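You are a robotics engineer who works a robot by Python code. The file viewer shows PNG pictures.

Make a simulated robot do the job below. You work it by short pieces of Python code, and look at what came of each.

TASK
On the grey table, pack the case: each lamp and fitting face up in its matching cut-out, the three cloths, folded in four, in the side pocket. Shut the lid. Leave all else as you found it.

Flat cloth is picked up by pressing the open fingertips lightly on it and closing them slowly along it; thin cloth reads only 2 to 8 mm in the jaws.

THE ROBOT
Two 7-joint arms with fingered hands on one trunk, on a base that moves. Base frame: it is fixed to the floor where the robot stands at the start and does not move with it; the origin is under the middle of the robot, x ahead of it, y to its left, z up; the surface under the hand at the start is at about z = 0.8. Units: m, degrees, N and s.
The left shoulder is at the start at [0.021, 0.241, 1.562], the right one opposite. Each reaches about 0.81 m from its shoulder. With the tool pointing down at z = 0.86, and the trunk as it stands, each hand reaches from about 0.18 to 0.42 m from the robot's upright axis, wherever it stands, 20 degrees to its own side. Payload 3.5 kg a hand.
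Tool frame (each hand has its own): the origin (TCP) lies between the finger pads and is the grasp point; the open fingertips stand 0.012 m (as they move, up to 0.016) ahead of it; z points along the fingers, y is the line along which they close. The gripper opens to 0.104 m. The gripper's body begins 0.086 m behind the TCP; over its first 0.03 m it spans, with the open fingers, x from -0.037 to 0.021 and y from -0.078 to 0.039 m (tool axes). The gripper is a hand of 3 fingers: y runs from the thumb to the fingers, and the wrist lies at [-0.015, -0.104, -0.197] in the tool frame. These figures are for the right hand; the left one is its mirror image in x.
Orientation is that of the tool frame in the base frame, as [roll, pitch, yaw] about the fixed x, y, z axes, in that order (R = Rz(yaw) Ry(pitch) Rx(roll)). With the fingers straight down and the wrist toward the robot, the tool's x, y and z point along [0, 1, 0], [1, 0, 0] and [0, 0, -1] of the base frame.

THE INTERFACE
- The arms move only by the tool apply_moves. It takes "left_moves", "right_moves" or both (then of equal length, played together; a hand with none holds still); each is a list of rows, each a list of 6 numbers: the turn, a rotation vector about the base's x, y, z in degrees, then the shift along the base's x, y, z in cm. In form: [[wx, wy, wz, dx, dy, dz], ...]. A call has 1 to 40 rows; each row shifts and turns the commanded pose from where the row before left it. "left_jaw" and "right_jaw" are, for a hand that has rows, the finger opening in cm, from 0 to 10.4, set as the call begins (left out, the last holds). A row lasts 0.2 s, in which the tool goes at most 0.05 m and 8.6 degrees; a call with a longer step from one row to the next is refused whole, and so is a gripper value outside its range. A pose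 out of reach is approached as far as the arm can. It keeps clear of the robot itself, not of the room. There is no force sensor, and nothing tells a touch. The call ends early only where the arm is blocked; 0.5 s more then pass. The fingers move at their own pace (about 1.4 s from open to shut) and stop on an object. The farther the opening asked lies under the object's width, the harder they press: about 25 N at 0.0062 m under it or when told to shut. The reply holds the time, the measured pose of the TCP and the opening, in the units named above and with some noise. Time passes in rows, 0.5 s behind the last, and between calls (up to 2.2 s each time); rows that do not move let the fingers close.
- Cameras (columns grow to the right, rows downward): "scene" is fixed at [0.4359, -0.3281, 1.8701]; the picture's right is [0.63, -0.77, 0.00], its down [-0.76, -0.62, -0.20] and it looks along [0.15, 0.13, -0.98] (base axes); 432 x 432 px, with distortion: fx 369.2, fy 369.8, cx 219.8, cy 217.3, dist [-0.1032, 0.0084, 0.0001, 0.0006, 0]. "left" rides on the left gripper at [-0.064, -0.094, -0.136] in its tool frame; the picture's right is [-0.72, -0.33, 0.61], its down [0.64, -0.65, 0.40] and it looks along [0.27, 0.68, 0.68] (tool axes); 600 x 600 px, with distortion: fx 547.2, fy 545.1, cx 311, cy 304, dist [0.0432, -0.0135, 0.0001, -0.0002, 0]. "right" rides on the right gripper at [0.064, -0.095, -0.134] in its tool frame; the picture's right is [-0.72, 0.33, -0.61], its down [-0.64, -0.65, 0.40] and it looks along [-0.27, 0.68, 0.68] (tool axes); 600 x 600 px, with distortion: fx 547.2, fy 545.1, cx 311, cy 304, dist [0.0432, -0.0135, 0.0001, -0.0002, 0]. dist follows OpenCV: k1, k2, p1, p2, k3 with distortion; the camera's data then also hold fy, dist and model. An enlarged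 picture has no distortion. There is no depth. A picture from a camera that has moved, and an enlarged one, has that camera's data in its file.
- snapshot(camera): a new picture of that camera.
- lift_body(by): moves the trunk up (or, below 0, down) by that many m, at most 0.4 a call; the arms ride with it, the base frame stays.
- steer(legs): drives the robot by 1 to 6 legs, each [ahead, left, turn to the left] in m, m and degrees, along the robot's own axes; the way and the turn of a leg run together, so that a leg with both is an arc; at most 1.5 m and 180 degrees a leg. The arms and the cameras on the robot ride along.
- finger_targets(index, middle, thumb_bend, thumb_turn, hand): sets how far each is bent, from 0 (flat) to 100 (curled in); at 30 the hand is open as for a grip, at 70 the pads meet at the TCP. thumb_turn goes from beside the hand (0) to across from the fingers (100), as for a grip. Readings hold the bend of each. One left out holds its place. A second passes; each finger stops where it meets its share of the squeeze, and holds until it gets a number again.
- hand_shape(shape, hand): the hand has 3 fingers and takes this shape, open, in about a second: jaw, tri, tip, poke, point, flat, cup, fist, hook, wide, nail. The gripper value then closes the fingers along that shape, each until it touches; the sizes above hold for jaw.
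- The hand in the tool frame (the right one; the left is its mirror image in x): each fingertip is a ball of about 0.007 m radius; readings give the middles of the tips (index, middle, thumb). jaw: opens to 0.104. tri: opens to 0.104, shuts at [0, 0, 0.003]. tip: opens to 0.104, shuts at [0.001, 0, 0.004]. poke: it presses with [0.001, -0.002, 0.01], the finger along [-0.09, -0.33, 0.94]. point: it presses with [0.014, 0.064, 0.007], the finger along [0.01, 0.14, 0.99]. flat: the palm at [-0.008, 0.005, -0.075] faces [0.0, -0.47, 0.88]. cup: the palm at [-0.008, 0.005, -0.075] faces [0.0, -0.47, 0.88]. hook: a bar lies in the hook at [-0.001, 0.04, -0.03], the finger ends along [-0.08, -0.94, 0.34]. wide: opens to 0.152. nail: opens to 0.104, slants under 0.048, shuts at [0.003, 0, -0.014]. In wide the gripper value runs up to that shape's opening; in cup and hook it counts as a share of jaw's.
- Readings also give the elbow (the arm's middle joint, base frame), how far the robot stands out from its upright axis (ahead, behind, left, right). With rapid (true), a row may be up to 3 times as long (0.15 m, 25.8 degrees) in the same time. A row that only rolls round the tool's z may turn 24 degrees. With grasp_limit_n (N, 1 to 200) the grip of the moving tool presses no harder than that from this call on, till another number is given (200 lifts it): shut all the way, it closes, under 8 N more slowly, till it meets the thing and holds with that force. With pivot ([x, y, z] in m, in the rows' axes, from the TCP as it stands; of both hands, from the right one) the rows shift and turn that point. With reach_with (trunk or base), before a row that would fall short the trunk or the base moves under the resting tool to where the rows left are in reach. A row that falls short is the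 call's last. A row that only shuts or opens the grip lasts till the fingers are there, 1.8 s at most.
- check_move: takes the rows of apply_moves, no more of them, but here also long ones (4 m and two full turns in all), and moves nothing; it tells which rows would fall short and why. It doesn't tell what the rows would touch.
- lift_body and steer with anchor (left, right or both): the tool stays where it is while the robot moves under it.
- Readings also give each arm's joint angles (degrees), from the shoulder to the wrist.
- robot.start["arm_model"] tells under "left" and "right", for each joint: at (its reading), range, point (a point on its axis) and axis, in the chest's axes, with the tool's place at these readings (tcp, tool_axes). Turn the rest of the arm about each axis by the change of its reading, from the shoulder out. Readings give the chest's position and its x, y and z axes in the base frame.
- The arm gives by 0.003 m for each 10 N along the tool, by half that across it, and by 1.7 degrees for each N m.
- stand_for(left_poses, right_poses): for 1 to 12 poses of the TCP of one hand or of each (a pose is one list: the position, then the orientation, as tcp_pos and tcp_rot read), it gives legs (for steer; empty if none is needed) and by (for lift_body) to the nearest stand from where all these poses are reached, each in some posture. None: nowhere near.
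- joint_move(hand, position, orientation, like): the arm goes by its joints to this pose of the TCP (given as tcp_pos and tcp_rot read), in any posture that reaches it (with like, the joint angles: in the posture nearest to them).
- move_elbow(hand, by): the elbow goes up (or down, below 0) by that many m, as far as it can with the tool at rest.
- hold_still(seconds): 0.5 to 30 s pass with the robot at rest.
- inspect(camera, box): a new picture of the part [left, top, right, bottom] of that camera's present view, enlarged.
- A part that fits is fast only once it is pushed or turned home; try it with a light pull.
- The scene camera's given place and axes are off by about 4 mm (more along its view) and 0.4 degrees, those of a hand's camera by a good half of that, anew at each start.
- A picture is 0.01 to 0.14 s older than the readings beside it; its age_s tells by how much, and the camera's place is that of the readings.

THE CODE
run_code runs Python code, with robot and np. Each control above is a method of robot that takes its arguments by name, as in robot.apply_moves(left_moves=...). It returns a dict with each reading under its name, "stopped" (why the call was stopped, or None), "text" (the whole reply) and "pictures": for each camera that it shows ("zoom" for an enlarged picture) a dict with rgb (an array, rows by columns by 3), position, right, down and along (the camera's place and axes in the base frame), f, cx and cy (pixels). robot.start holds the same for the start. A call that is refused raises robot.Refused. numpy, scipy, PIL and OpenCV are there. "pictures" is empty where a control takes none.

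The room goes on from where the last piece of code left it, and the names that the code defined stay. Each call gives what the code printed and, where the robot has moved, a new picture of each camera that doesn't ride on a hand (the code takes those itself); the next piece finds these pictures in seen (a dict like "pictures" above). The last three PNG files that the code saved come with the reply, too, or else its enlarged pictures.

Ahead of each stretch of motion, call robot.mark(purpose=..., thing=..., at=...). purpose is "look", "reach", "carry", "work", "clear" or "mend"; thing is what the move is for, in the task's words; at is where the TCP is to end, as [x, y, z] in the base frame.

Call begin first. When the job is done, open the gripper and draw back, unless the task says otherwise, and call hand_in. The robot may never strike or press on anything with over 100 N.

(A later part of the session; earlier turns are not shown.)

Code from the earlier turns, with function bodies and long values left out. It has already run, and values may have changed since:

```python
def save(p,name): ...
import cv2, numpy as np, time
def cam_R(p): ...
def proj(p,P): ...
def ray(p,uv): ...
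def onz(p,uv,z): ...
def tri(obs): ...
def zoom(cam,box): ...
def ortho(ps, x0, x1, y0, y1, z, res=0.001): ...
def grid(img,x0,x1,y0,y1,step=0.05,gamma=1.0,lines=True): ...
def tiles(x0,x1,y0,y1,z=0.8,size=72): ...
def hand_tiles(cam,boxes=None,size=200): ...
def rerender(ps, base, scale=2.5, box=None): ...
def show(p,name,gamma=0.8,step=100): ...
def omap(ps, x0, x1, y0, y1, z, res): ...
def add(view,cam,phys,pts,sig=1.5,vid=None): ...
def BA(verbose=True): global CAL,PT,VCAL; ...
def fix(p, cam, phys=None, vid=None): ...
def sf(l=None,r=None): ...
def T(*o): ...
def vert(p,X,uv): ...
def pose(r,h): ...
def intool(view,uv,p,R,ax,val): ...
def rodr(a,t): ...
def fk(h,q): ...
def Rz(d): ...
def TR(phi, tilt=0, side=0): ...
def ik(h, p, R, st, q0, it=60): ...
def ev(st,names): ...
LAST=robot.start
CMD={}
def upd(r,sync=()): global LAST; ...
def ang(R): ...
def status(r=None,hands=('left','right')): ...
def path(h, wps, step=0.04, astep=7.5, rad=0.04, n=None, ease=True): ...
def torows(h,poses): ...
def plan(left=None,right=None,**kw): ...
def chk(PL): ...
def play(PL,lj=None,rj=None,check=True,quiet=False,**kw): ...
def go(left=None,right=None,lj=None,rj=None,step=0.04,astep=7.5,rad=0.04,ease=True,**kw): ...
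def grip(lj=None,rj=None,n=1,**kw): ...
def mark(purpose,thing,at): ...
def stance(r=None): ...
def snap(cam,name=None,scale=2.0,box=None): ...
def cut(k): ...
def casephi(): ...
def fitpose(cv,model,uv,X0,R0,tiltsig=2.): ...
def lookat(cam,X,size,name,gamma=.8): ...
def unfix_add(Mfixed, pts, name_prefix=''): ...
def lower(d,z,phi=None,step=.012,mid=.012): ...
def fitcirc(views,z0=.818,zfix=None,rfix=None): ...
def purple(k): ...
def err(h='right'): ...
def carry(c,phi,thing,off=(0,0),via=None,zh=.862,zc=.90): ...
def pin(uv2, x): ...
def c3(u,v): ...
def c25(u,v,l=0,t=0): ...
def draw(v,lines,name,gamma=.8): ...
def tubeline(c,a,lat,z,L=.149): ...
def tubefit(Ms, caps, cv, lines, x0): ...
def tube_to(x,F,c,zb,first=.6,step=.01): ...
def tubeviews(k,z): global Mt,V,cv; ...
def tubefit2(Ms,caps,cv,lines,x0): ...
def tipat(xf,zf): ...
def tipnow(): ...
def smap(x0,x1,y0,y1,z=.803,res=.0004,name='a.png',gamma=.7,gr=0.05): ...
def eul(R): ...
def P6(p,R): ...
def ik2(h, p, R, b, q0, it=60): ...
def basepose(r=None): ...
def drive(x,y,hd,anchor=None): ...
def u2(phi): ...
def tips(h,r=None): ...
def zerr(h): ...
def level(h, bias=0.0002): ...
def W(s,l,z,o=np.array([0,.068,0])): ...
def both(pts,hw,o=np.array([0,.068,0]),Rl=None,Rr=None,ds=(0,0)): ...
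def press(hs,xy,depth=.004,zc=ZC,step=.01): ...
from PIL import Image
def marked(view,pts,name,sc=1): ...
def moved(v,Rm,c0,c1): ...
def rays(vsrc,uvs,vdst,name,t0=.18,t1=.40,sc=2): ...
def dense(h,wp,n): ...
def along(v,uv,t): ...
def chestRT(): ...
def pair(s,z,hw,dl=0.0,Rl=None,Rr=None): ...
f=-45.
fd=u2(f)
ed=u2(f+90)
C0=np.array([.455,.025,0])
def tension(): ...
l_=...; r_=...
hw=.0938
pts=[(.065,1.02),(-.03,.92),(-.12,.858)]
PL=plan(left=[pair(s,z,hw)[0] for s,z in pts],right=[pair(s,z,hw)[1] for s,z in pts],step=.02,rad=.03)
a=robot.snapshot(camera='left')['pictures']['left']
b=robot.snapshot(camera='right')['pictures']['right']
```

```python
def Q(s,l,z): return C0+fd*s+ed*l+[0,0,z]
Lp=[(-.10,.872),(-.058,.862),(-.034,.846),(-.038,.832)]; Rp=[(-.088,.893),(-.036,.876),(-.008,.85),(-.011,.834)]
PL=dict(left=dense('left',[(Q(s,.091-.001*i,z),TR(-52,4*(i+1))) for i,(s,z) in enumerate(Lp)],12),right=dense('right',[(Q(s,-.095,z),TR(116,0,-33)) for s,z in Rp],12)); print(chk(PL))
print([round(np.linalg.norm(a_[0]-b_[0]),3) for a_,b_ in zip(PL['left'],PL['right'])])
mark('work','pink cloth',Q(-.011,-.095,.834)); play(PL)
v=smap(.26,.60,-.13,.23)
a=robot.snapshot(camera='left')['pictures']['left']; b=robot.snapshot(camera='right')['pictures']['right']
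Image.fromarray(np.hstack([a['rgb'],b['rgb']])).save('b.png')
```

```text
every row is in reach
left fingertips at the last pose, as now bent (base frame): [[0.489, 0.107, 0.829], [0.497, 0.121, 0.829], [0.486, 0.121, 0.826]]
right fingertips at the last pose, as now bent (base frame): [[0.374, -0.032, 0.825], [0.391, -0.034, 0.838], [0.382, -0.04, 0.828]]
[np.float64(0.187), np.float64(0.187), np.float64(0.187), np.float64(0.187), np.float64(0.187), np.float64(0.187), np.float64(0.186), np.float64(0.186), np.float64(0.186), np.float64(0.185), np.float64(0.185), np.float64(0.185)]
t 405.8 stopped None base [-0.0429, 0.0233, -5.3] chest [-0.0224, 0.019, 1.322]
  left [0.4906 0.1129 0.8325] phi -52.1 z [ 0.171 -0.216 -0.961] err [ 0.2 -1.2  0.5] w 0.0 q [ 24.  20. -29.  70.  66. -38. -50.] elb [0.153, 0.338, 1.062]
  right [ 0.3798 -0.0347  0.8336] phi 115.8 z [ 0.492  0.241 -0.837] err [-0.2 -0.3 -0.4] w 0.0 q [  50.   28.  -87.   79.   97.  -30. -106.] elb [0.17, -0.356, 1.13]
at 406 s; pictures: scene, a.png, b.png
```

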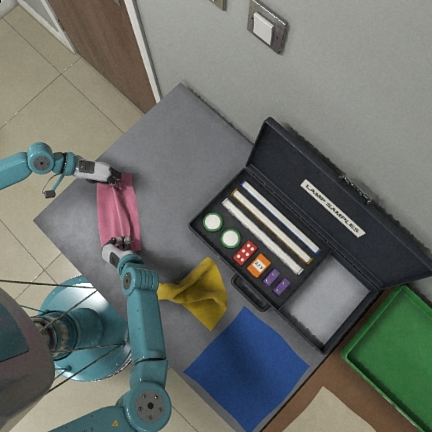

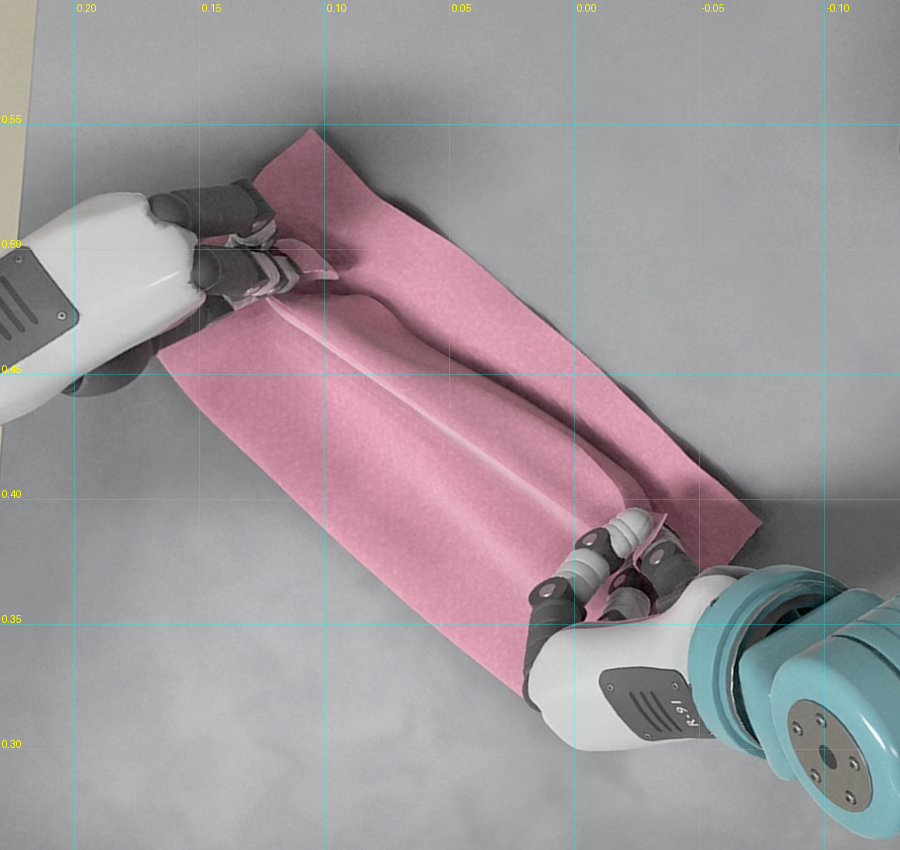

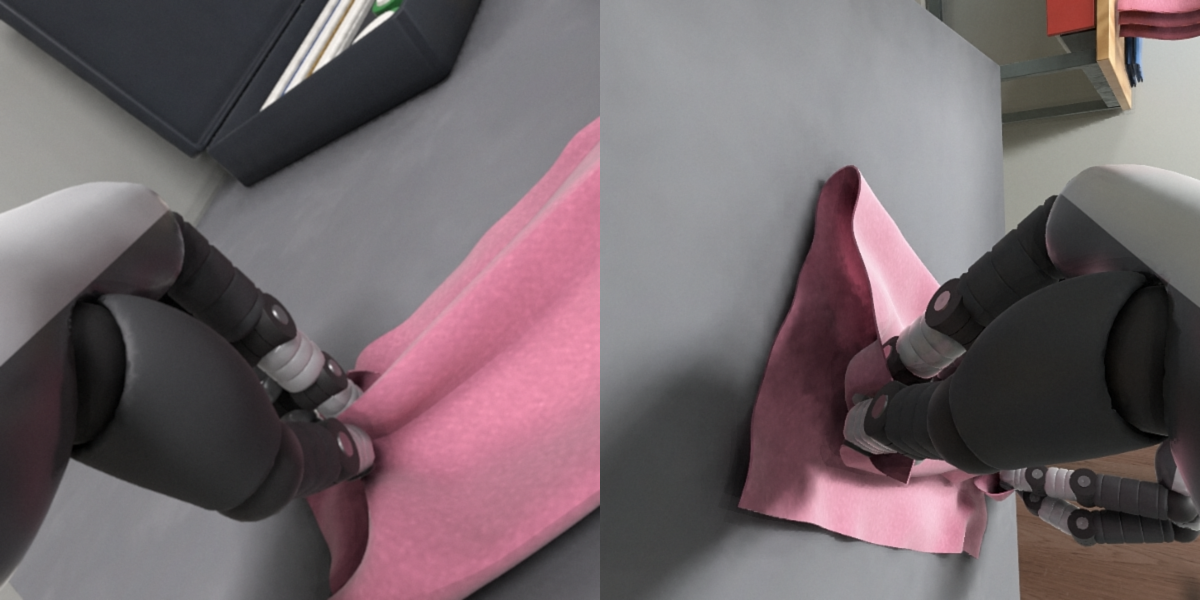

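```python
status()
pl,Rl=CMD['left']; pr,Rr=CMD['right']
mark('clear','pink cloth',pr+[0,0,.04])
go(left=[(pl+fd*.008+[0,0,-.003],None)],right=[(pr+fd*.008,None)],lj=3.4,rj=3.4,step=.004,ease=False,quiet=True)
go(left=[(pl+fd*.012+[0,0,.04],None)],right=[(pr+fd*.012-Rr[:,2]*.02+[0,0,.025],None)],step=.012)
v=smap(.26,.60,-.13,.23)
a=robot.snapshot(camera='left')['pictures']['left']; b=robot.snapshot(camera='right')['pictures']['right']
Image.fromarray(np.hstack([a['rgb'],b['rgb']])).save('b.png')
```

```text
t 405.8 stopped None base [-0.0429, 0.0233, -5.3] chest [-0.0224, 0.019, 1.322]
  left [0.4906 0.1129 0.8325] phi -52.1 z [ 0.171 -0.216 -0.961] err [ 0.2 -1.2  0.5] w 0.0 q [ 24.  20. -29.  70.  66. -38. -50.] elb [0.153, 0.338, 1.062]
  right [ 0.3798 -0.0347  0.8336] phi 115.8 z [ 0.492  0.241 -0.837] err [-0.2 -0.3 -0.4] w 0.0 q [  50.   28.  -87.   79.   97.  -30. -106.] elb [0.17, -0.356, 1.13]
t 408.4 stopped None base [-0.0429, 0.0233, -5.3] chest [-0.0225, 0.0189, 1.3225]
  left [0.4995 0.1046 0.8716] phi -52.1 z [ 0.17  -0.215 -0.962] err [ 0.7 -1.  -0.4] w 0.0342 q [ 26.  22. -29.  76.  61. -43. -41.] elb [0.16, 0.343, 1.068]
  right [ 0.3788 -0.0478  0.8753] phi 115.9 z [ 0.49   0.241 -0.838] err [ 0.1 -0.1 -0.5] w 0.0339 q [ 55.  33. -89.  88.  95. -30. -98.] elb [0.174, -0.382, 1.156]
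at 408 s; pictures: scene, a.png, b.png
```

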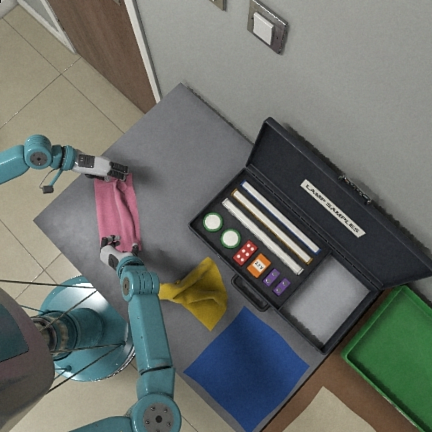

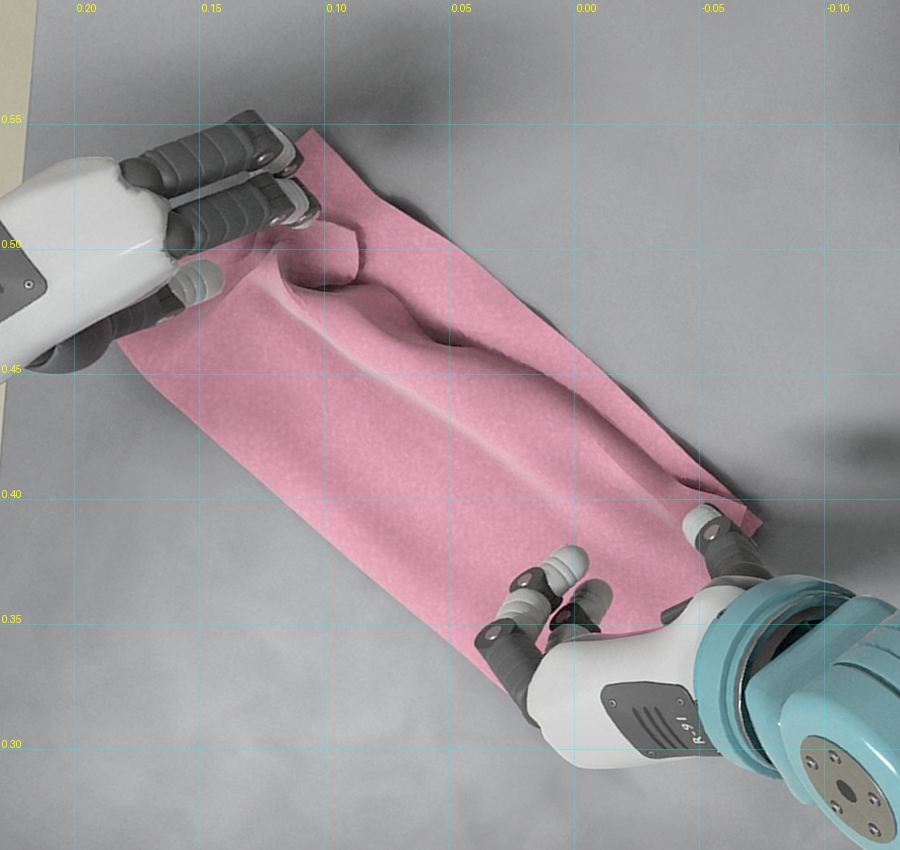

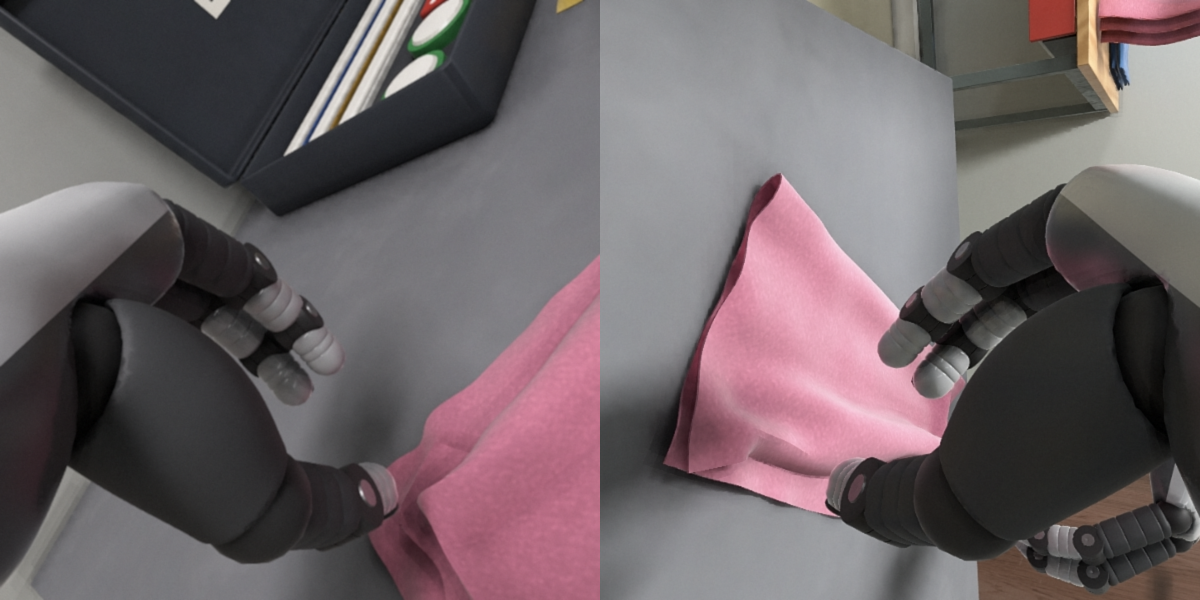

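```python
v=smap(.43,.57,.03,.19,res=.0002,gr=.02)
z2=robot.inspect(camera='left',box=[340,340,600,600])['pictures']['zoom']; show(z2,'b.png'); print(tips('left'))
```

```text
[[0.5095 0.0816 0.8748]
 [0.5227 0.0917 0.8747]
 [0.4849 0.1229 0.8615]]
at 408 s; pictures: a.png, b.png
```

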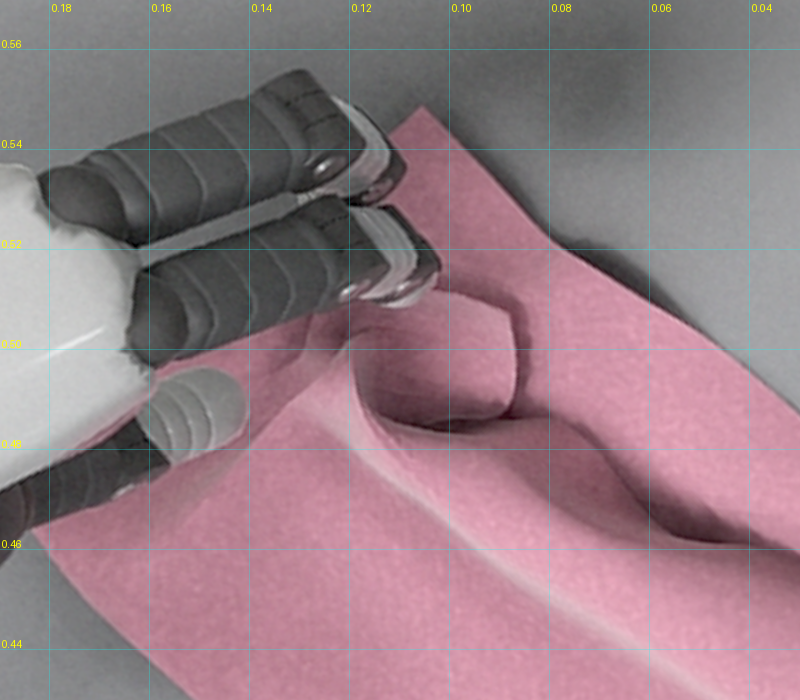

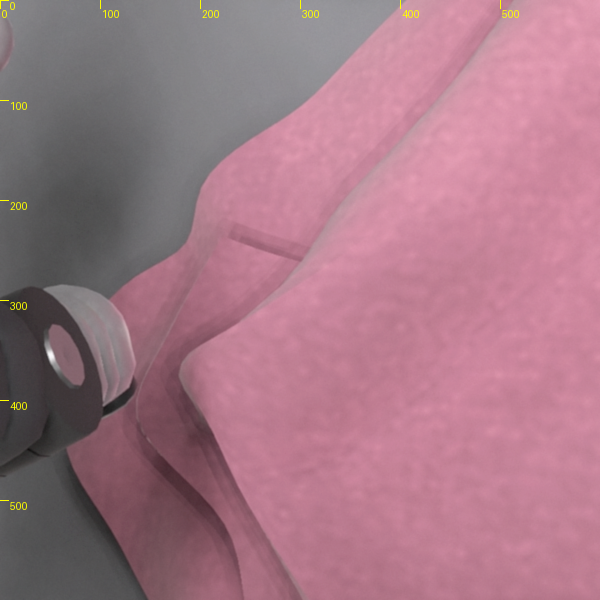

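```python
Rk=TR(-70,-14,14); ft=np.array(LAST['left_fingertips']); print((Rk@ft.T).T.round(4))
def attip(X,R,h,i=0): return np.array(X)-R@np.array(LAST[h+'_fingertips'])[i]
A_=np.array([.4975,.097,.8105]); B_=A_+[.036,.013,0]
mark('work','pink cloth',attip(B_,Rk,'left'))
PL=plan(left=[(attip(A_+[0,0,.035],Rk,'left'),Rk),(attip(A_+[0,0,-.001],Rk,'left'),None)],right=[(np.array([.36,-.10,.93]),TR(90,0,-10))],step=.015,astep=6,rad=.01); print(chk(PL))
play(PL); print(tips('left'))
go(left=[(attip((A_+B_)/2+[0,0,-.001],Rk,'left'),None)],step=.008); print(tips('left'))
v=smap(.40,.58,.0,.21,res=.00025,gr=.02)
a=robot.snapshot(camera='left')['pictures']['left']; Image.fromarray(a['rgb']).save('b.png')
```

```text
[[ 0.0042 -0.0225 -0.0106]
 [ 0.0194 -0.0172 -0.0067]
 [-0.0096  0.0235  0.0028]]
every row is in reach
left fingertips at the last pose, as now bent (base frame): [[0.498, 0.096, 0.809], [0.514, 0.102, 0.813], [0.485, 0.142, 0.823]]
right fingertips at the last pose, as now bent (base frame): [[0.355, -0.075, 0.924], [0.371, -0.076, 0.927], [0.36, -0.125, 0.926]]
t 410.9 stopped None base [-0.0429, 0.0233, -5.3] chest [-0.0227, 0.0191, 1.3235]
  left [0.4933 0.118  0.8205] phi -66.6 z [ 0.141  0.306 -0.941] err [ 0.  -1.5  0.4] w 0.0342 q [ 38.  16. -45.  65.  37. -57. -38.] elb [0.207, 0.302, 1.09]
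  right [ 0.3593 -0.1007  0.9296] phi 90.0 z [ 0.174 -0.002 -0.985] err [-0.7 -0.7 -0.4] w 0.0339 q [ 66.  41. -92. 101.  83. -40. -45.] elb [0.178, -0.418, 1.209]
[[0.4975 0.0954 0.81  ]
 [0.5127 0.1008 0.8139]
 [0.4837 0.1415 0.8232]]
t 412.2 stopped None base [-0.0429, 0.0233, -5.3] chest [-0.0227, 0.019, 1.3234]
  left [0.5119 0.1244 0.8204] phi -66.6 z [ 0.139  0.306 -0.942] err [ 0.6 -1.6  0.3] w 0.0342 q [ 40.  14. -44.  59.  39. -55. -42.] elb [0.219, 0.294, 1.099]
[[0.5161 0.1019 0.8099]
 [0.5313 0.1072 0.8137]
 [0.5023 0.1479 0.8231]]
at 412 s; pictures: scene, a.png, b.png
```

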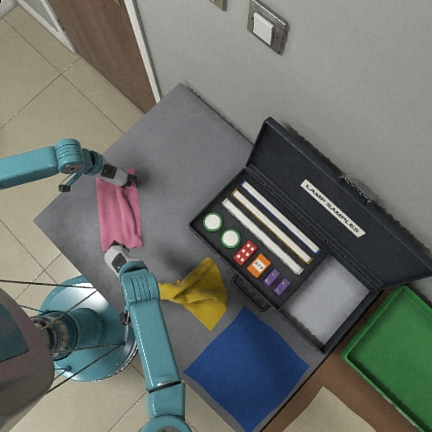

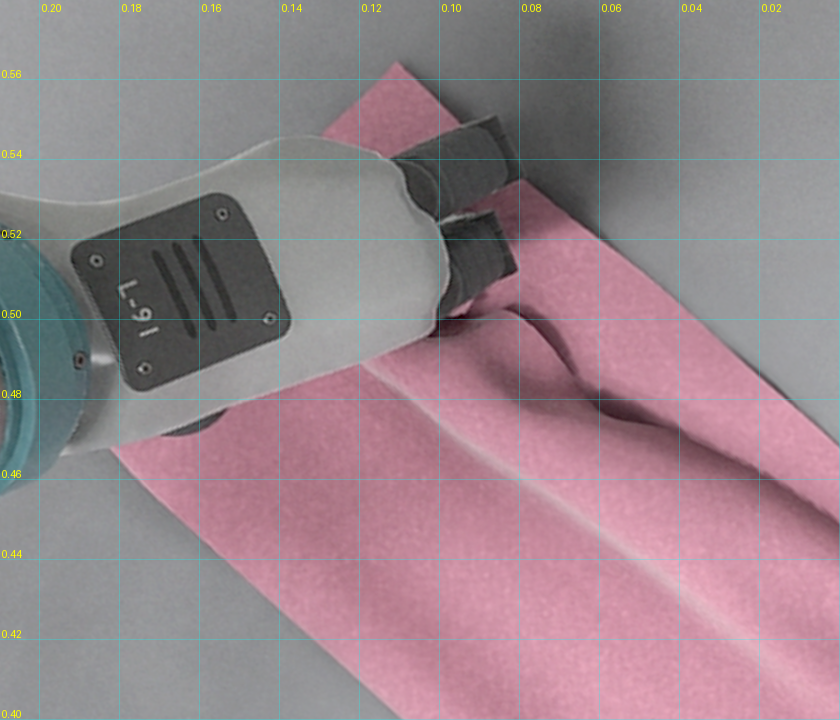

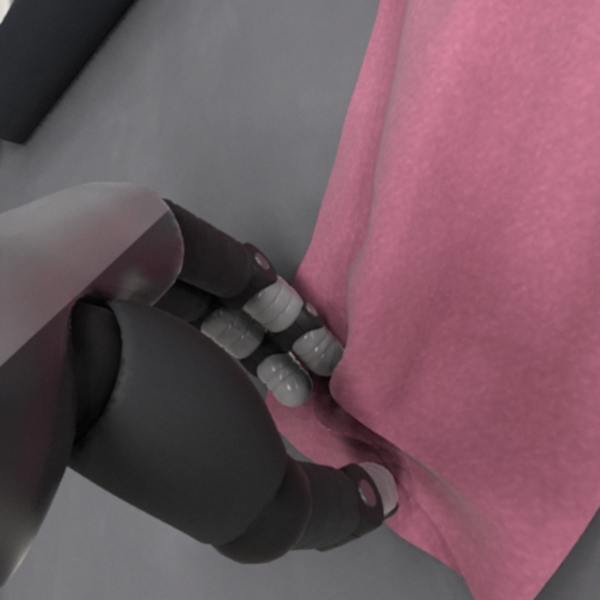

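```python
Rp_=TR(85,-14,-6); Pn=np.array([.446,.018,.8085])
PL=plan(right=[(attip(Pn+[0,0,.04],Rp_,'right'),Rp_),(attip(Pn,Rp_,'right'),None)],step=.025,astep=6,rad=.015); print(chk(PL)); play(PL); print(tips('right'))
A2=np.array([.516,.103,.8100])
go(left=[(attip(A2+[.018,.014,0],Rk,'left'),None)],step=.008); print(tips('left'))
v=smap(.40,.60,-.02,.21,res=.00025,gr=.02)
a=robot.snapshot(camera='left')['pictures']['left']; b=robot.snapshot(camera='right')['pictures']['right']
Image.fromarray(np.hstack([a['rgb'],b['rgb']])).save('b.png')
```

```text
every row is in reach
right fingertips at the last pose, as now bent (base frame): [[0.447, 0.017, 0.808], [0.463, 0.015, 0.81], [0.447, -0.031, 0.821]]
t 414.4 stopped None base [-0.0429, 0.0233, -5.3] chest [-0.0227, 0.0191, 1.3235]
  right [ 0.4489 -0.006   0.8188] phi 83.3 z [ 0.081 -0.247 -0.966] err [-0.8  0.1  0.1] w 0.0339 q [ 60.  -2. -91.  39.  84. -46. -54.] elb [0.231, -0.204, 1.16]
[[ 0.4459  0.0166  0.8088]
 [ 0.463   0.0148  0.8104]
 [ 0.4469 -0.0313  0.8215]]
t 415.7 stopped None base [-0.0429, 0.0233, -5.3] chest [-0.0228, 0.019, 1.3234]
  left [0.53   0.1382 0.8213] phi -66.5 z [ 0.14   0.307 -0.941] err [ 0.2 -1.3  0.7] w 0.0342 q [ 43.  13. -44.  52.  42. -53. -47.] elb [0.231, 0.289, 1.108]
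[[0.5342 0.1157 0.8108]
 [0.5494 0.121  0.8147]
 [0.5204 0.1617 0.824 ]]
at 416 s; pictures: scene, a.png, b.png
```

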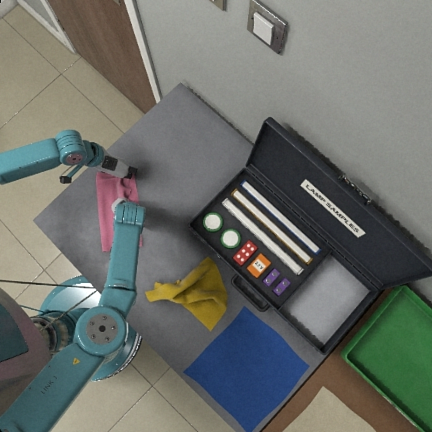

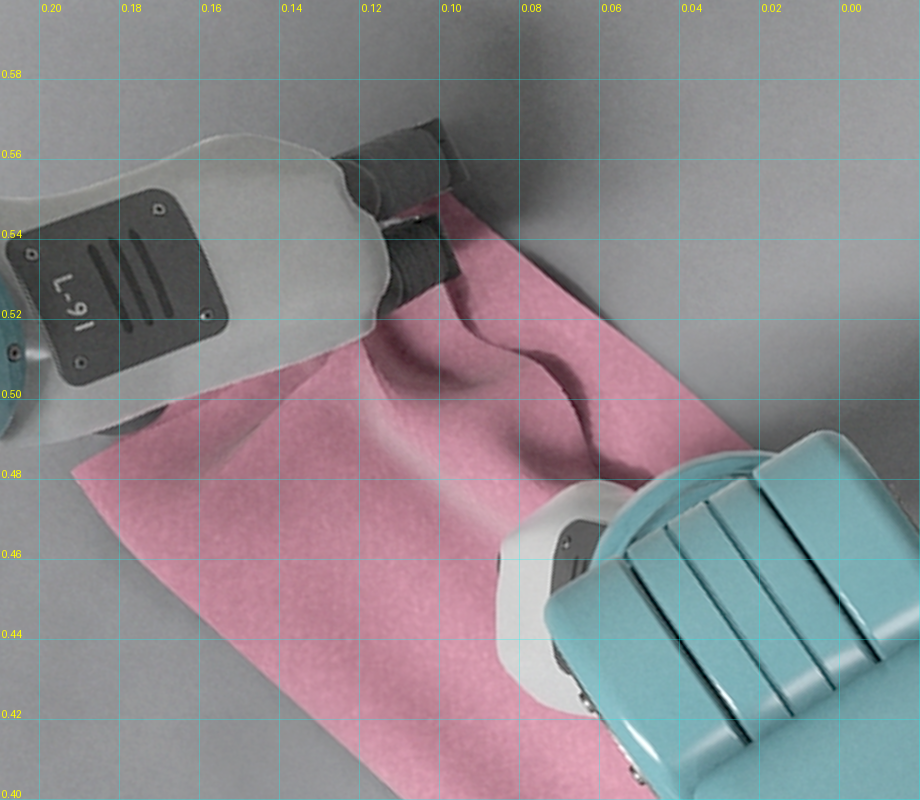

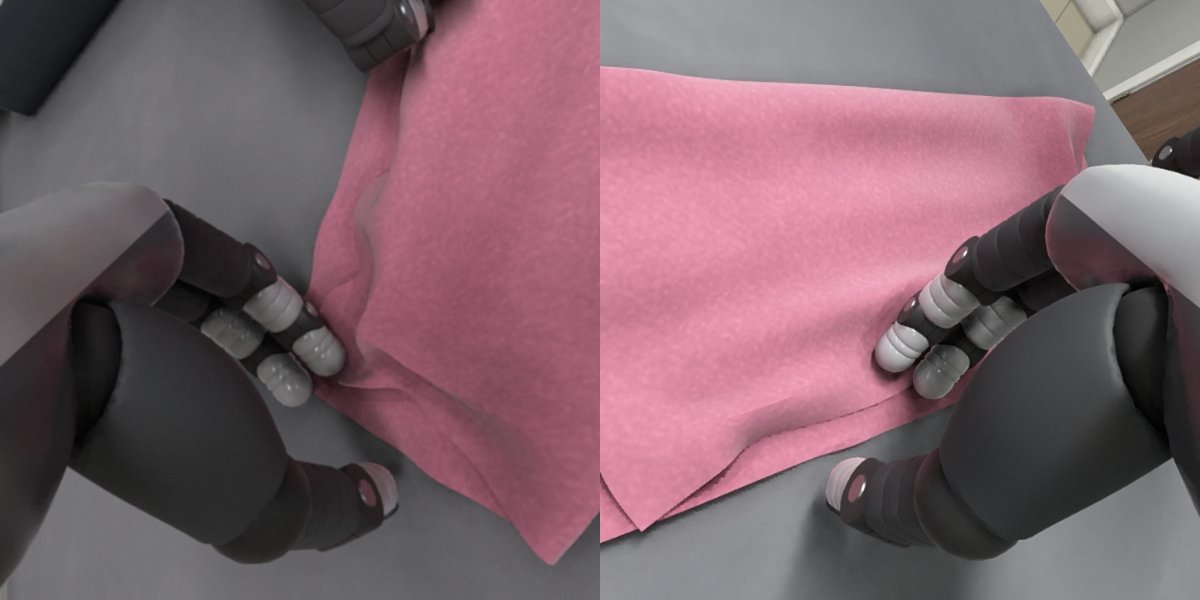

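```python
go(left=[(attip(A2+[.028,.017,0],Rk,'left'),None)],step=.008,quiet=True)
pl,Rl=CMD['left']; pr,Rr=CMD['right']
mark('reach','pink cloth',[.375,-.005,.8125])
go(left=[(pl+[0,0,.03],None)],right=[(pr+[0,0,.03],None)],step=.015,quiet=True)
a=robot.snapshot(camera='left')['pictures']['left']; b=robot.snapshot(camera='right')['pictures']['right']
Image.fromarray(np.hstack([a['rgb'],b['rgb']])).save('b.png')
```

```text
at 418 s; pictures: scene, b.png
```

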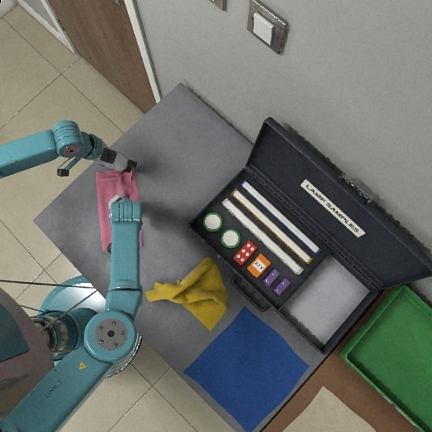

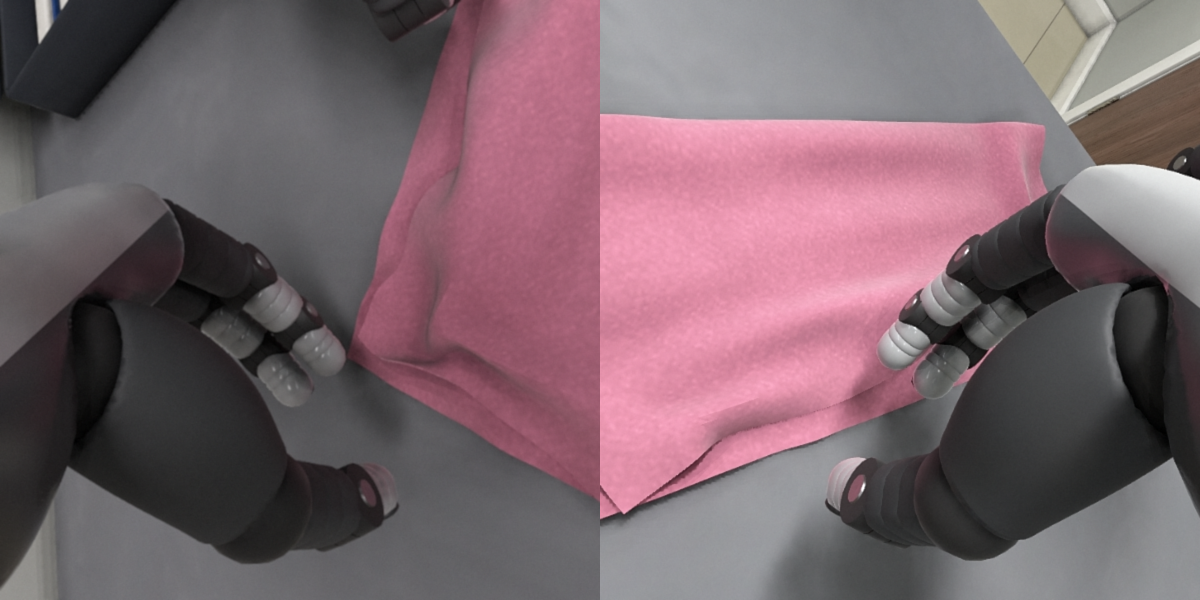

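```python
PL=plan(left=[(np.array([.50,.17,.91]),TR(-50,-5,5)),(np.array([.38,.28,.97]),TR(-20))],right=[(np.array([.41,-.01,.875]),TR(62,-5,0)),(np.array([.378,-.012,.845]),TR(44,1))],step=.035,astep=6.5,rad=.02); print(chk(PL))
play(PL,lj=3,rj=3.0)
v=smap(.28,.60,-.12,.22)
b=robot.snapshot(camera='right')['pictures']['right']; bf=fix(b,'right')
marked(bf,[[*t[:2],.805] for t in tips('right')],'b.png'); print(tips('right'))
```

```text
every row is in reach
left fingertips at the last pose, as now bent (base frame): [[0.401, 0.265, 0.966], [0.407, 0.281, 0.966], [0.357, 0.287, 0.967]]
right fingertips at the last pose, as now bent (base frame): [[0.391, 0.009, 0.84], [0.403, -0.003, 0.841], [0.36, -0.029, 0.841]]
t 420.7 stopped None base [-0.0429, 0.0233, -5.3] chest [-0.0223, 0.0191, 1.3221]
  left [0.3808 0.2789 0.9699] phi -20.0 z [-0.003  0.001 -1.   ] err [ 0.8 -1.1 -0.1] w 0.0314 q [ -0.  46.  -7. 125.  38. -71.  16.] elb [0.054, 0.47, 1.108]
  right [ 0.3775 -0.0122  0.8448] phi 43.8 z [ 0.015  0.012 -1.   ] err [-0.5 -0.2 -0.2] w 0.0304 q [ 50.  23. -88.  89.  30. -42.  33.] elb [0.1799, -0.331, 1.125]
[[ 0.3897  0.0073  0.8409]
 [ 0.3999 -0.0043  0.8405]
 [ 0.3609 -0.0277  0.8423]]
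at 421 s; pictures: scene, a.png, b.png
```

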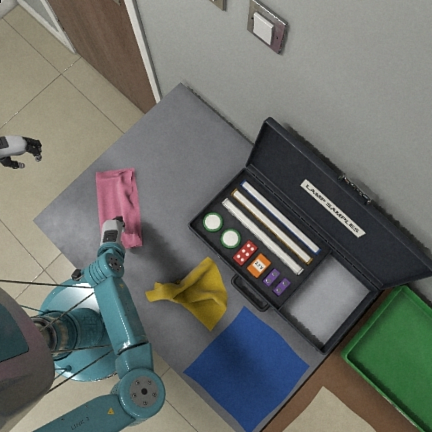

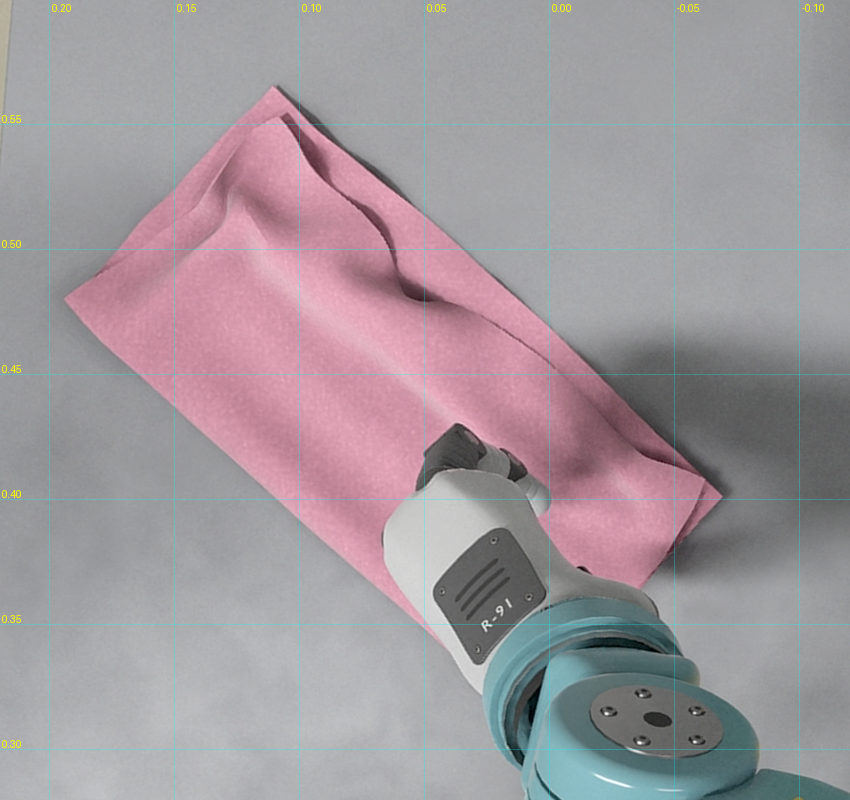

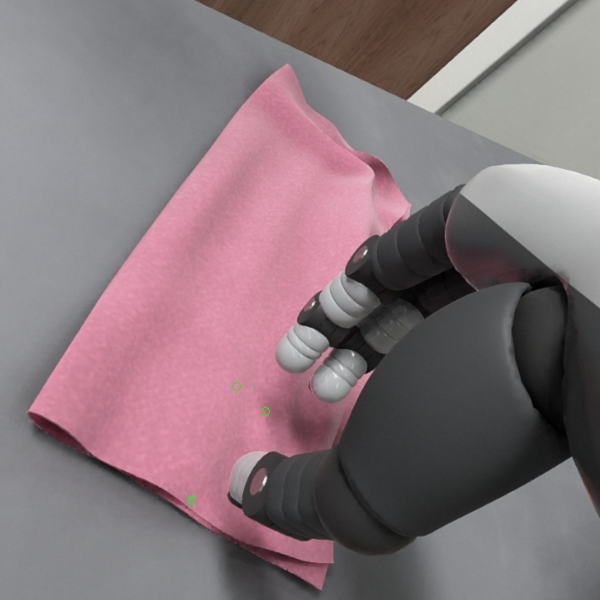

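```python
print(onz(bf,(30,412),.807),onz(bf,(322,590),.803),onz(bf,(185,503),.808))
press(['right'],dict(right=(.386,-.007)),depth=.004)
grip(rj=0,n=4,grasp_limit_n=10)
p,R=CMD['right']
go(right=[(p+[0.004,0.004,.055],None)],step=.015)
b=robot.snapshot(camera='right')['pictures']['right']; Image.fromarray(b['rgb']).save('b.png')
v=smap(.28,.60,-.12,.22)
```

```text
[0.317  0.0091 0.807 ] [ 0.4038 -0.0704  0.803 ] [ 0.3567 -0.0279  0.808 ]
right level by -1.1
t 422.2 stopped None base [-0.0429, 0.0233, -5.3] chest [-0.0231, 0.0189, 1.3222]
  right [ 0.3862 -0.006   0.8131] phi 43.9 z [ 0.028  0.024 -0.999] err [-0.2  0.9  4.8] w 0.0314 q [ 48.  19. -88.  80.  29. -36.  31.] elb [0.177, -0.312, 1.113]
right [[ 0.3984  0.0135  0.8096]
 [ 0.4087  0.002   0.8092]
 [ 0.3696 -0.0239  0.8083]]
t 423.6 stopped None base [-0.0429, 0.0233, -5.3] chest [-0.0235, 0.0189, 1.3222]
  right [ 0.3861 -0.0055  0.8135] phi 43.9 z [ 0.029  0.025 -0.999] err [-0.3  1.4  5.2] w 0.0 q [ 48.  19. -88.  80.  29. -35.  31.] elb [0.177, -0.312, 1.113]
t 425.4 stopped None base [-0.0429, 0.0233, -5.3] chest [-0.0225, 0.019, 1.3227]
  right [ 0.3903 -0.0029  0.8629] phi 43.8 z [ 0.03   0.024 -0.999] err [-0.1 -0.  -0.4] w 0.0 q [ 52.  22. -88.  89.  31. -42.  33.] elb [0.19, -0.326, 1.134]
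at 426 s; pictures: scene, b.png, a.png
```

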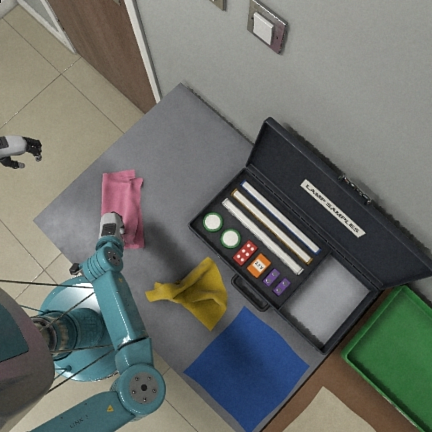

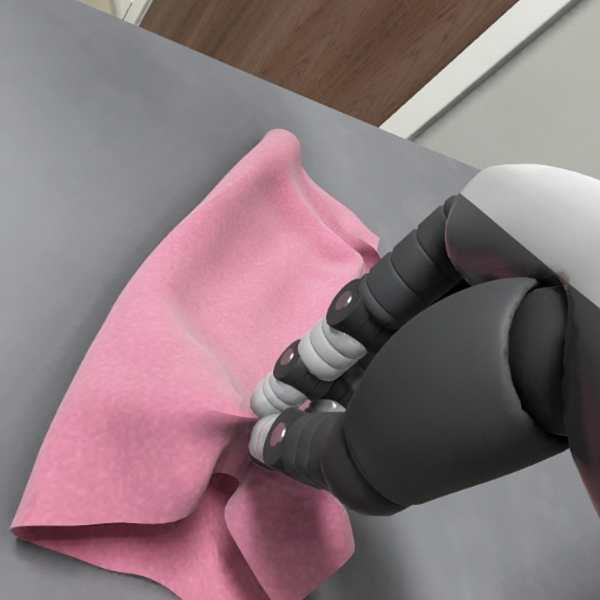

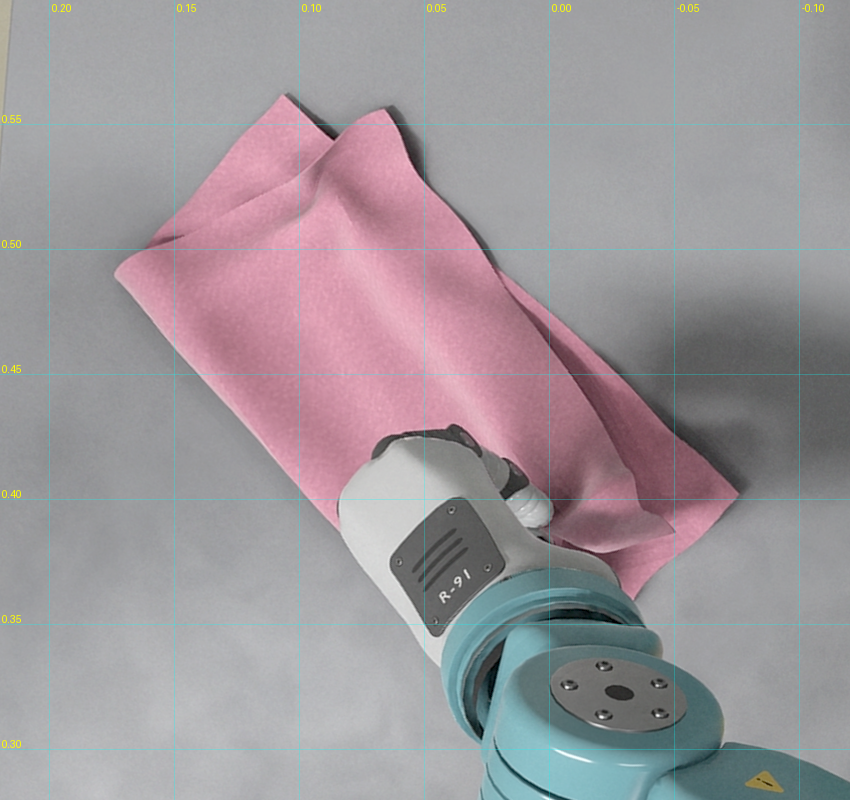

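```python
mark('mend','pink cloth',[.397,.005,.815])
Rk=TR(-45,-14,14)
PL=plan(right=[(np.array([.396,.006,.84]),None),(np.array([.396,.006,.813]),None)],left=[(np.array([.48,.18,.92]),TR(-35,-7,7)),(attip([.543,.072,.85],Rk,'left'),Rk)],step=.03,astep=6,rad=.015); print(chk(PL)); play(PL)
v=smap(.28,.60,-.12,.22)
a=robot.snapshot(camera='left')['pictures']['left']; af=fix(a,'left'); b=robot.snapshot(camera='right')['pictures']['right']
im=marked(af,[[*t[:2],.805] for t in tips('left')],'b.png')
Image.fromarray(np.hstack([np.array(im),b['rgb']])).save('b.png')
```

```text
every row is in reach
left fingertips at the last pose, as now bent (base frame): [[0.543, 0.071, 0.85], [0.554, 0.083, 0.854], [0.514, 0.104, 0.863]]
right fingertips at the last pose, as now bent (base frame): [[0.393, 0.011, 0.809], [0.403, -0.003, 0.809], [0.389, -0.001, 0.809]]
t 428.2 stopped None base [-0.0429, 0.0233, -5.3] chest [-0.0228, 0.019, 1.3228]
  left [0.5305 0.0876 0.8601] phi -41.7 z [-0.006  0.339 -0.941] err [ 0.3 -1.6 -0.1] w 0.0314 q [ 45.   7. -44.  58.  21. -63.  -9.] elb [0.236, 0.252, 1.11]
  right [0.3957 0.0068 0.814 ] phi 43.9 z [ 0.029  0.025 -0.999] err [-0.3  0.8  1. ] w 0.0 q [ 49.  16. -88.  77.  30. -35.  30.] elb [0.184, -0.298, 1.115]
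at 428 s; pictures: scene, a.png, b.png
```

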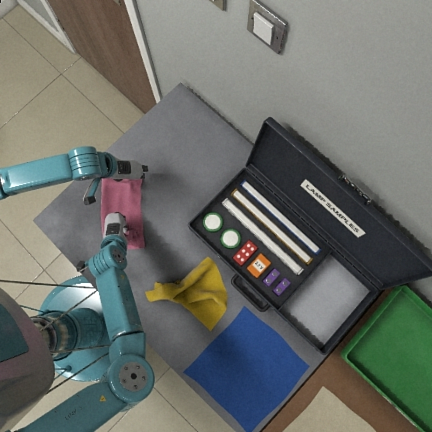

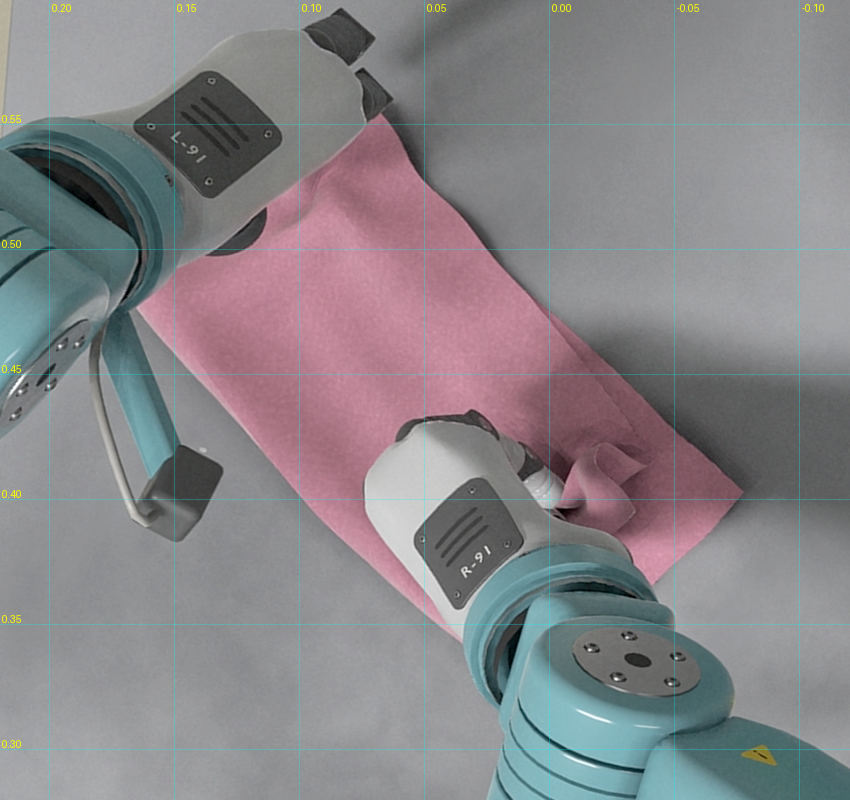

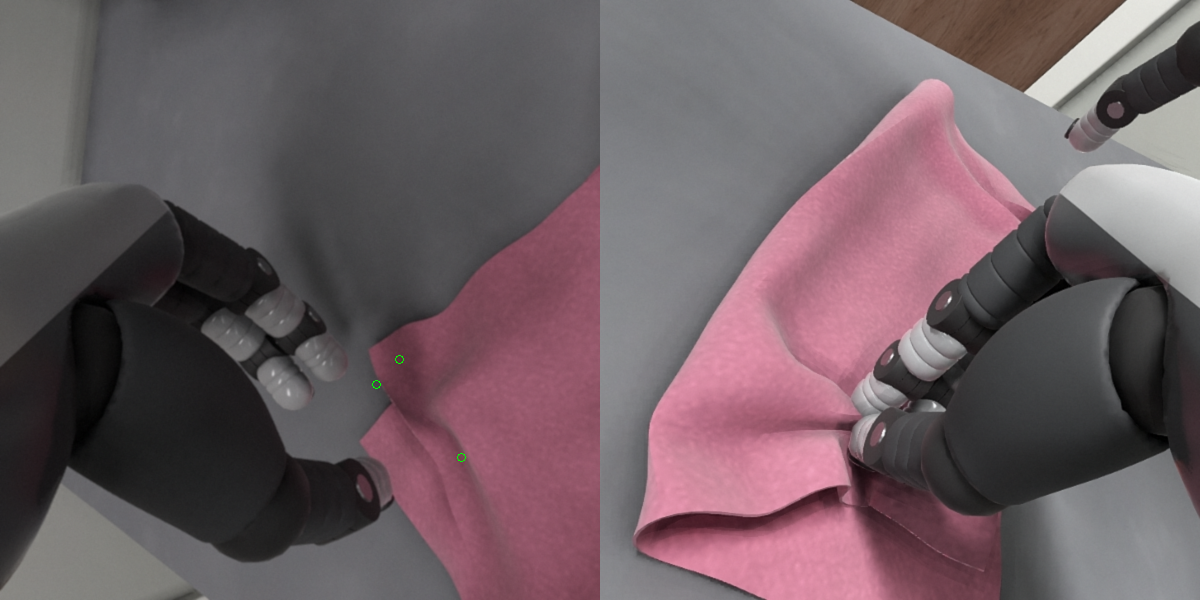

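```python
A_=np.array([.541,.073,.8085])
mark('mend','pink cloth',attip(A_+[-.002,.034,.0015],Rk,'left'))
go(left=[(attip(A_,Rk,'left')+[0,.0015,0],None)],right=[(np.array([.396,.006,.811]),None)],step=.015,quiet=True)
go(left=[(attip(A_+[-.002,.034,.0012],Rk,'left')+[0,.0015,0],None)],step=.008); print(tips('left'))
pl=CMD['left'][0]
go(left=[(pl+[0,0,.035],None)],right=[(np.array([.392,.001,.828]),None)],step=.015,quiet=True)
go(right=[(np.array([.386,-.005,.828]),None)],rj=3.4,step=.004,ease=False,quiet=True)
go(right=[(np.array([.383,-.008,.865]),None)],step=.015)
v=smap(.28,.60,-.12,.22)
a=robot.snapshot(camera='left')['pictures']['left']; b=robot.snapshot(camera='right')['pictures']['right']
Image.fromarray(np.hstack([a['rgb'],b['rgb']])).save('b.png')
```

```text
t 431.0 stopped None base [-0.0429, 0.0233, -5.3] chest [-0.023, 0.0192, 1.3227]
  left [0.5264 0.1249 0.8206] phi -41.7 z [-0.006  0.337 -0.941] err [ 0.2 -0.8  0.7] w 0.031 q [ 42.   9. -43.  54.  23. -56. -12.] elb [0.225, 0.269, 1.1]
[[0.5391 0.1076 0.8104]
 [0.5494 0.119  0.8142]
 [0.5098 0.1405 0.823 ]]
t 434.6 stopped None base [-0.0429, 0.0233, -5.3] chest [-0.0224, 0.0189, 1.3218]
  right [ 0.3827 -0.009   0.8642] phi 43.8 z [ 0.03   0.024 -0.999] err [-0.3 -1.  -0.8] w 0.0317 q [ 52.  23. -87.  92.  30. -43.  34.] elb [0.185, -0.335, 1.132]
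at 435 s; pictures: scene, a.png, b.png
```

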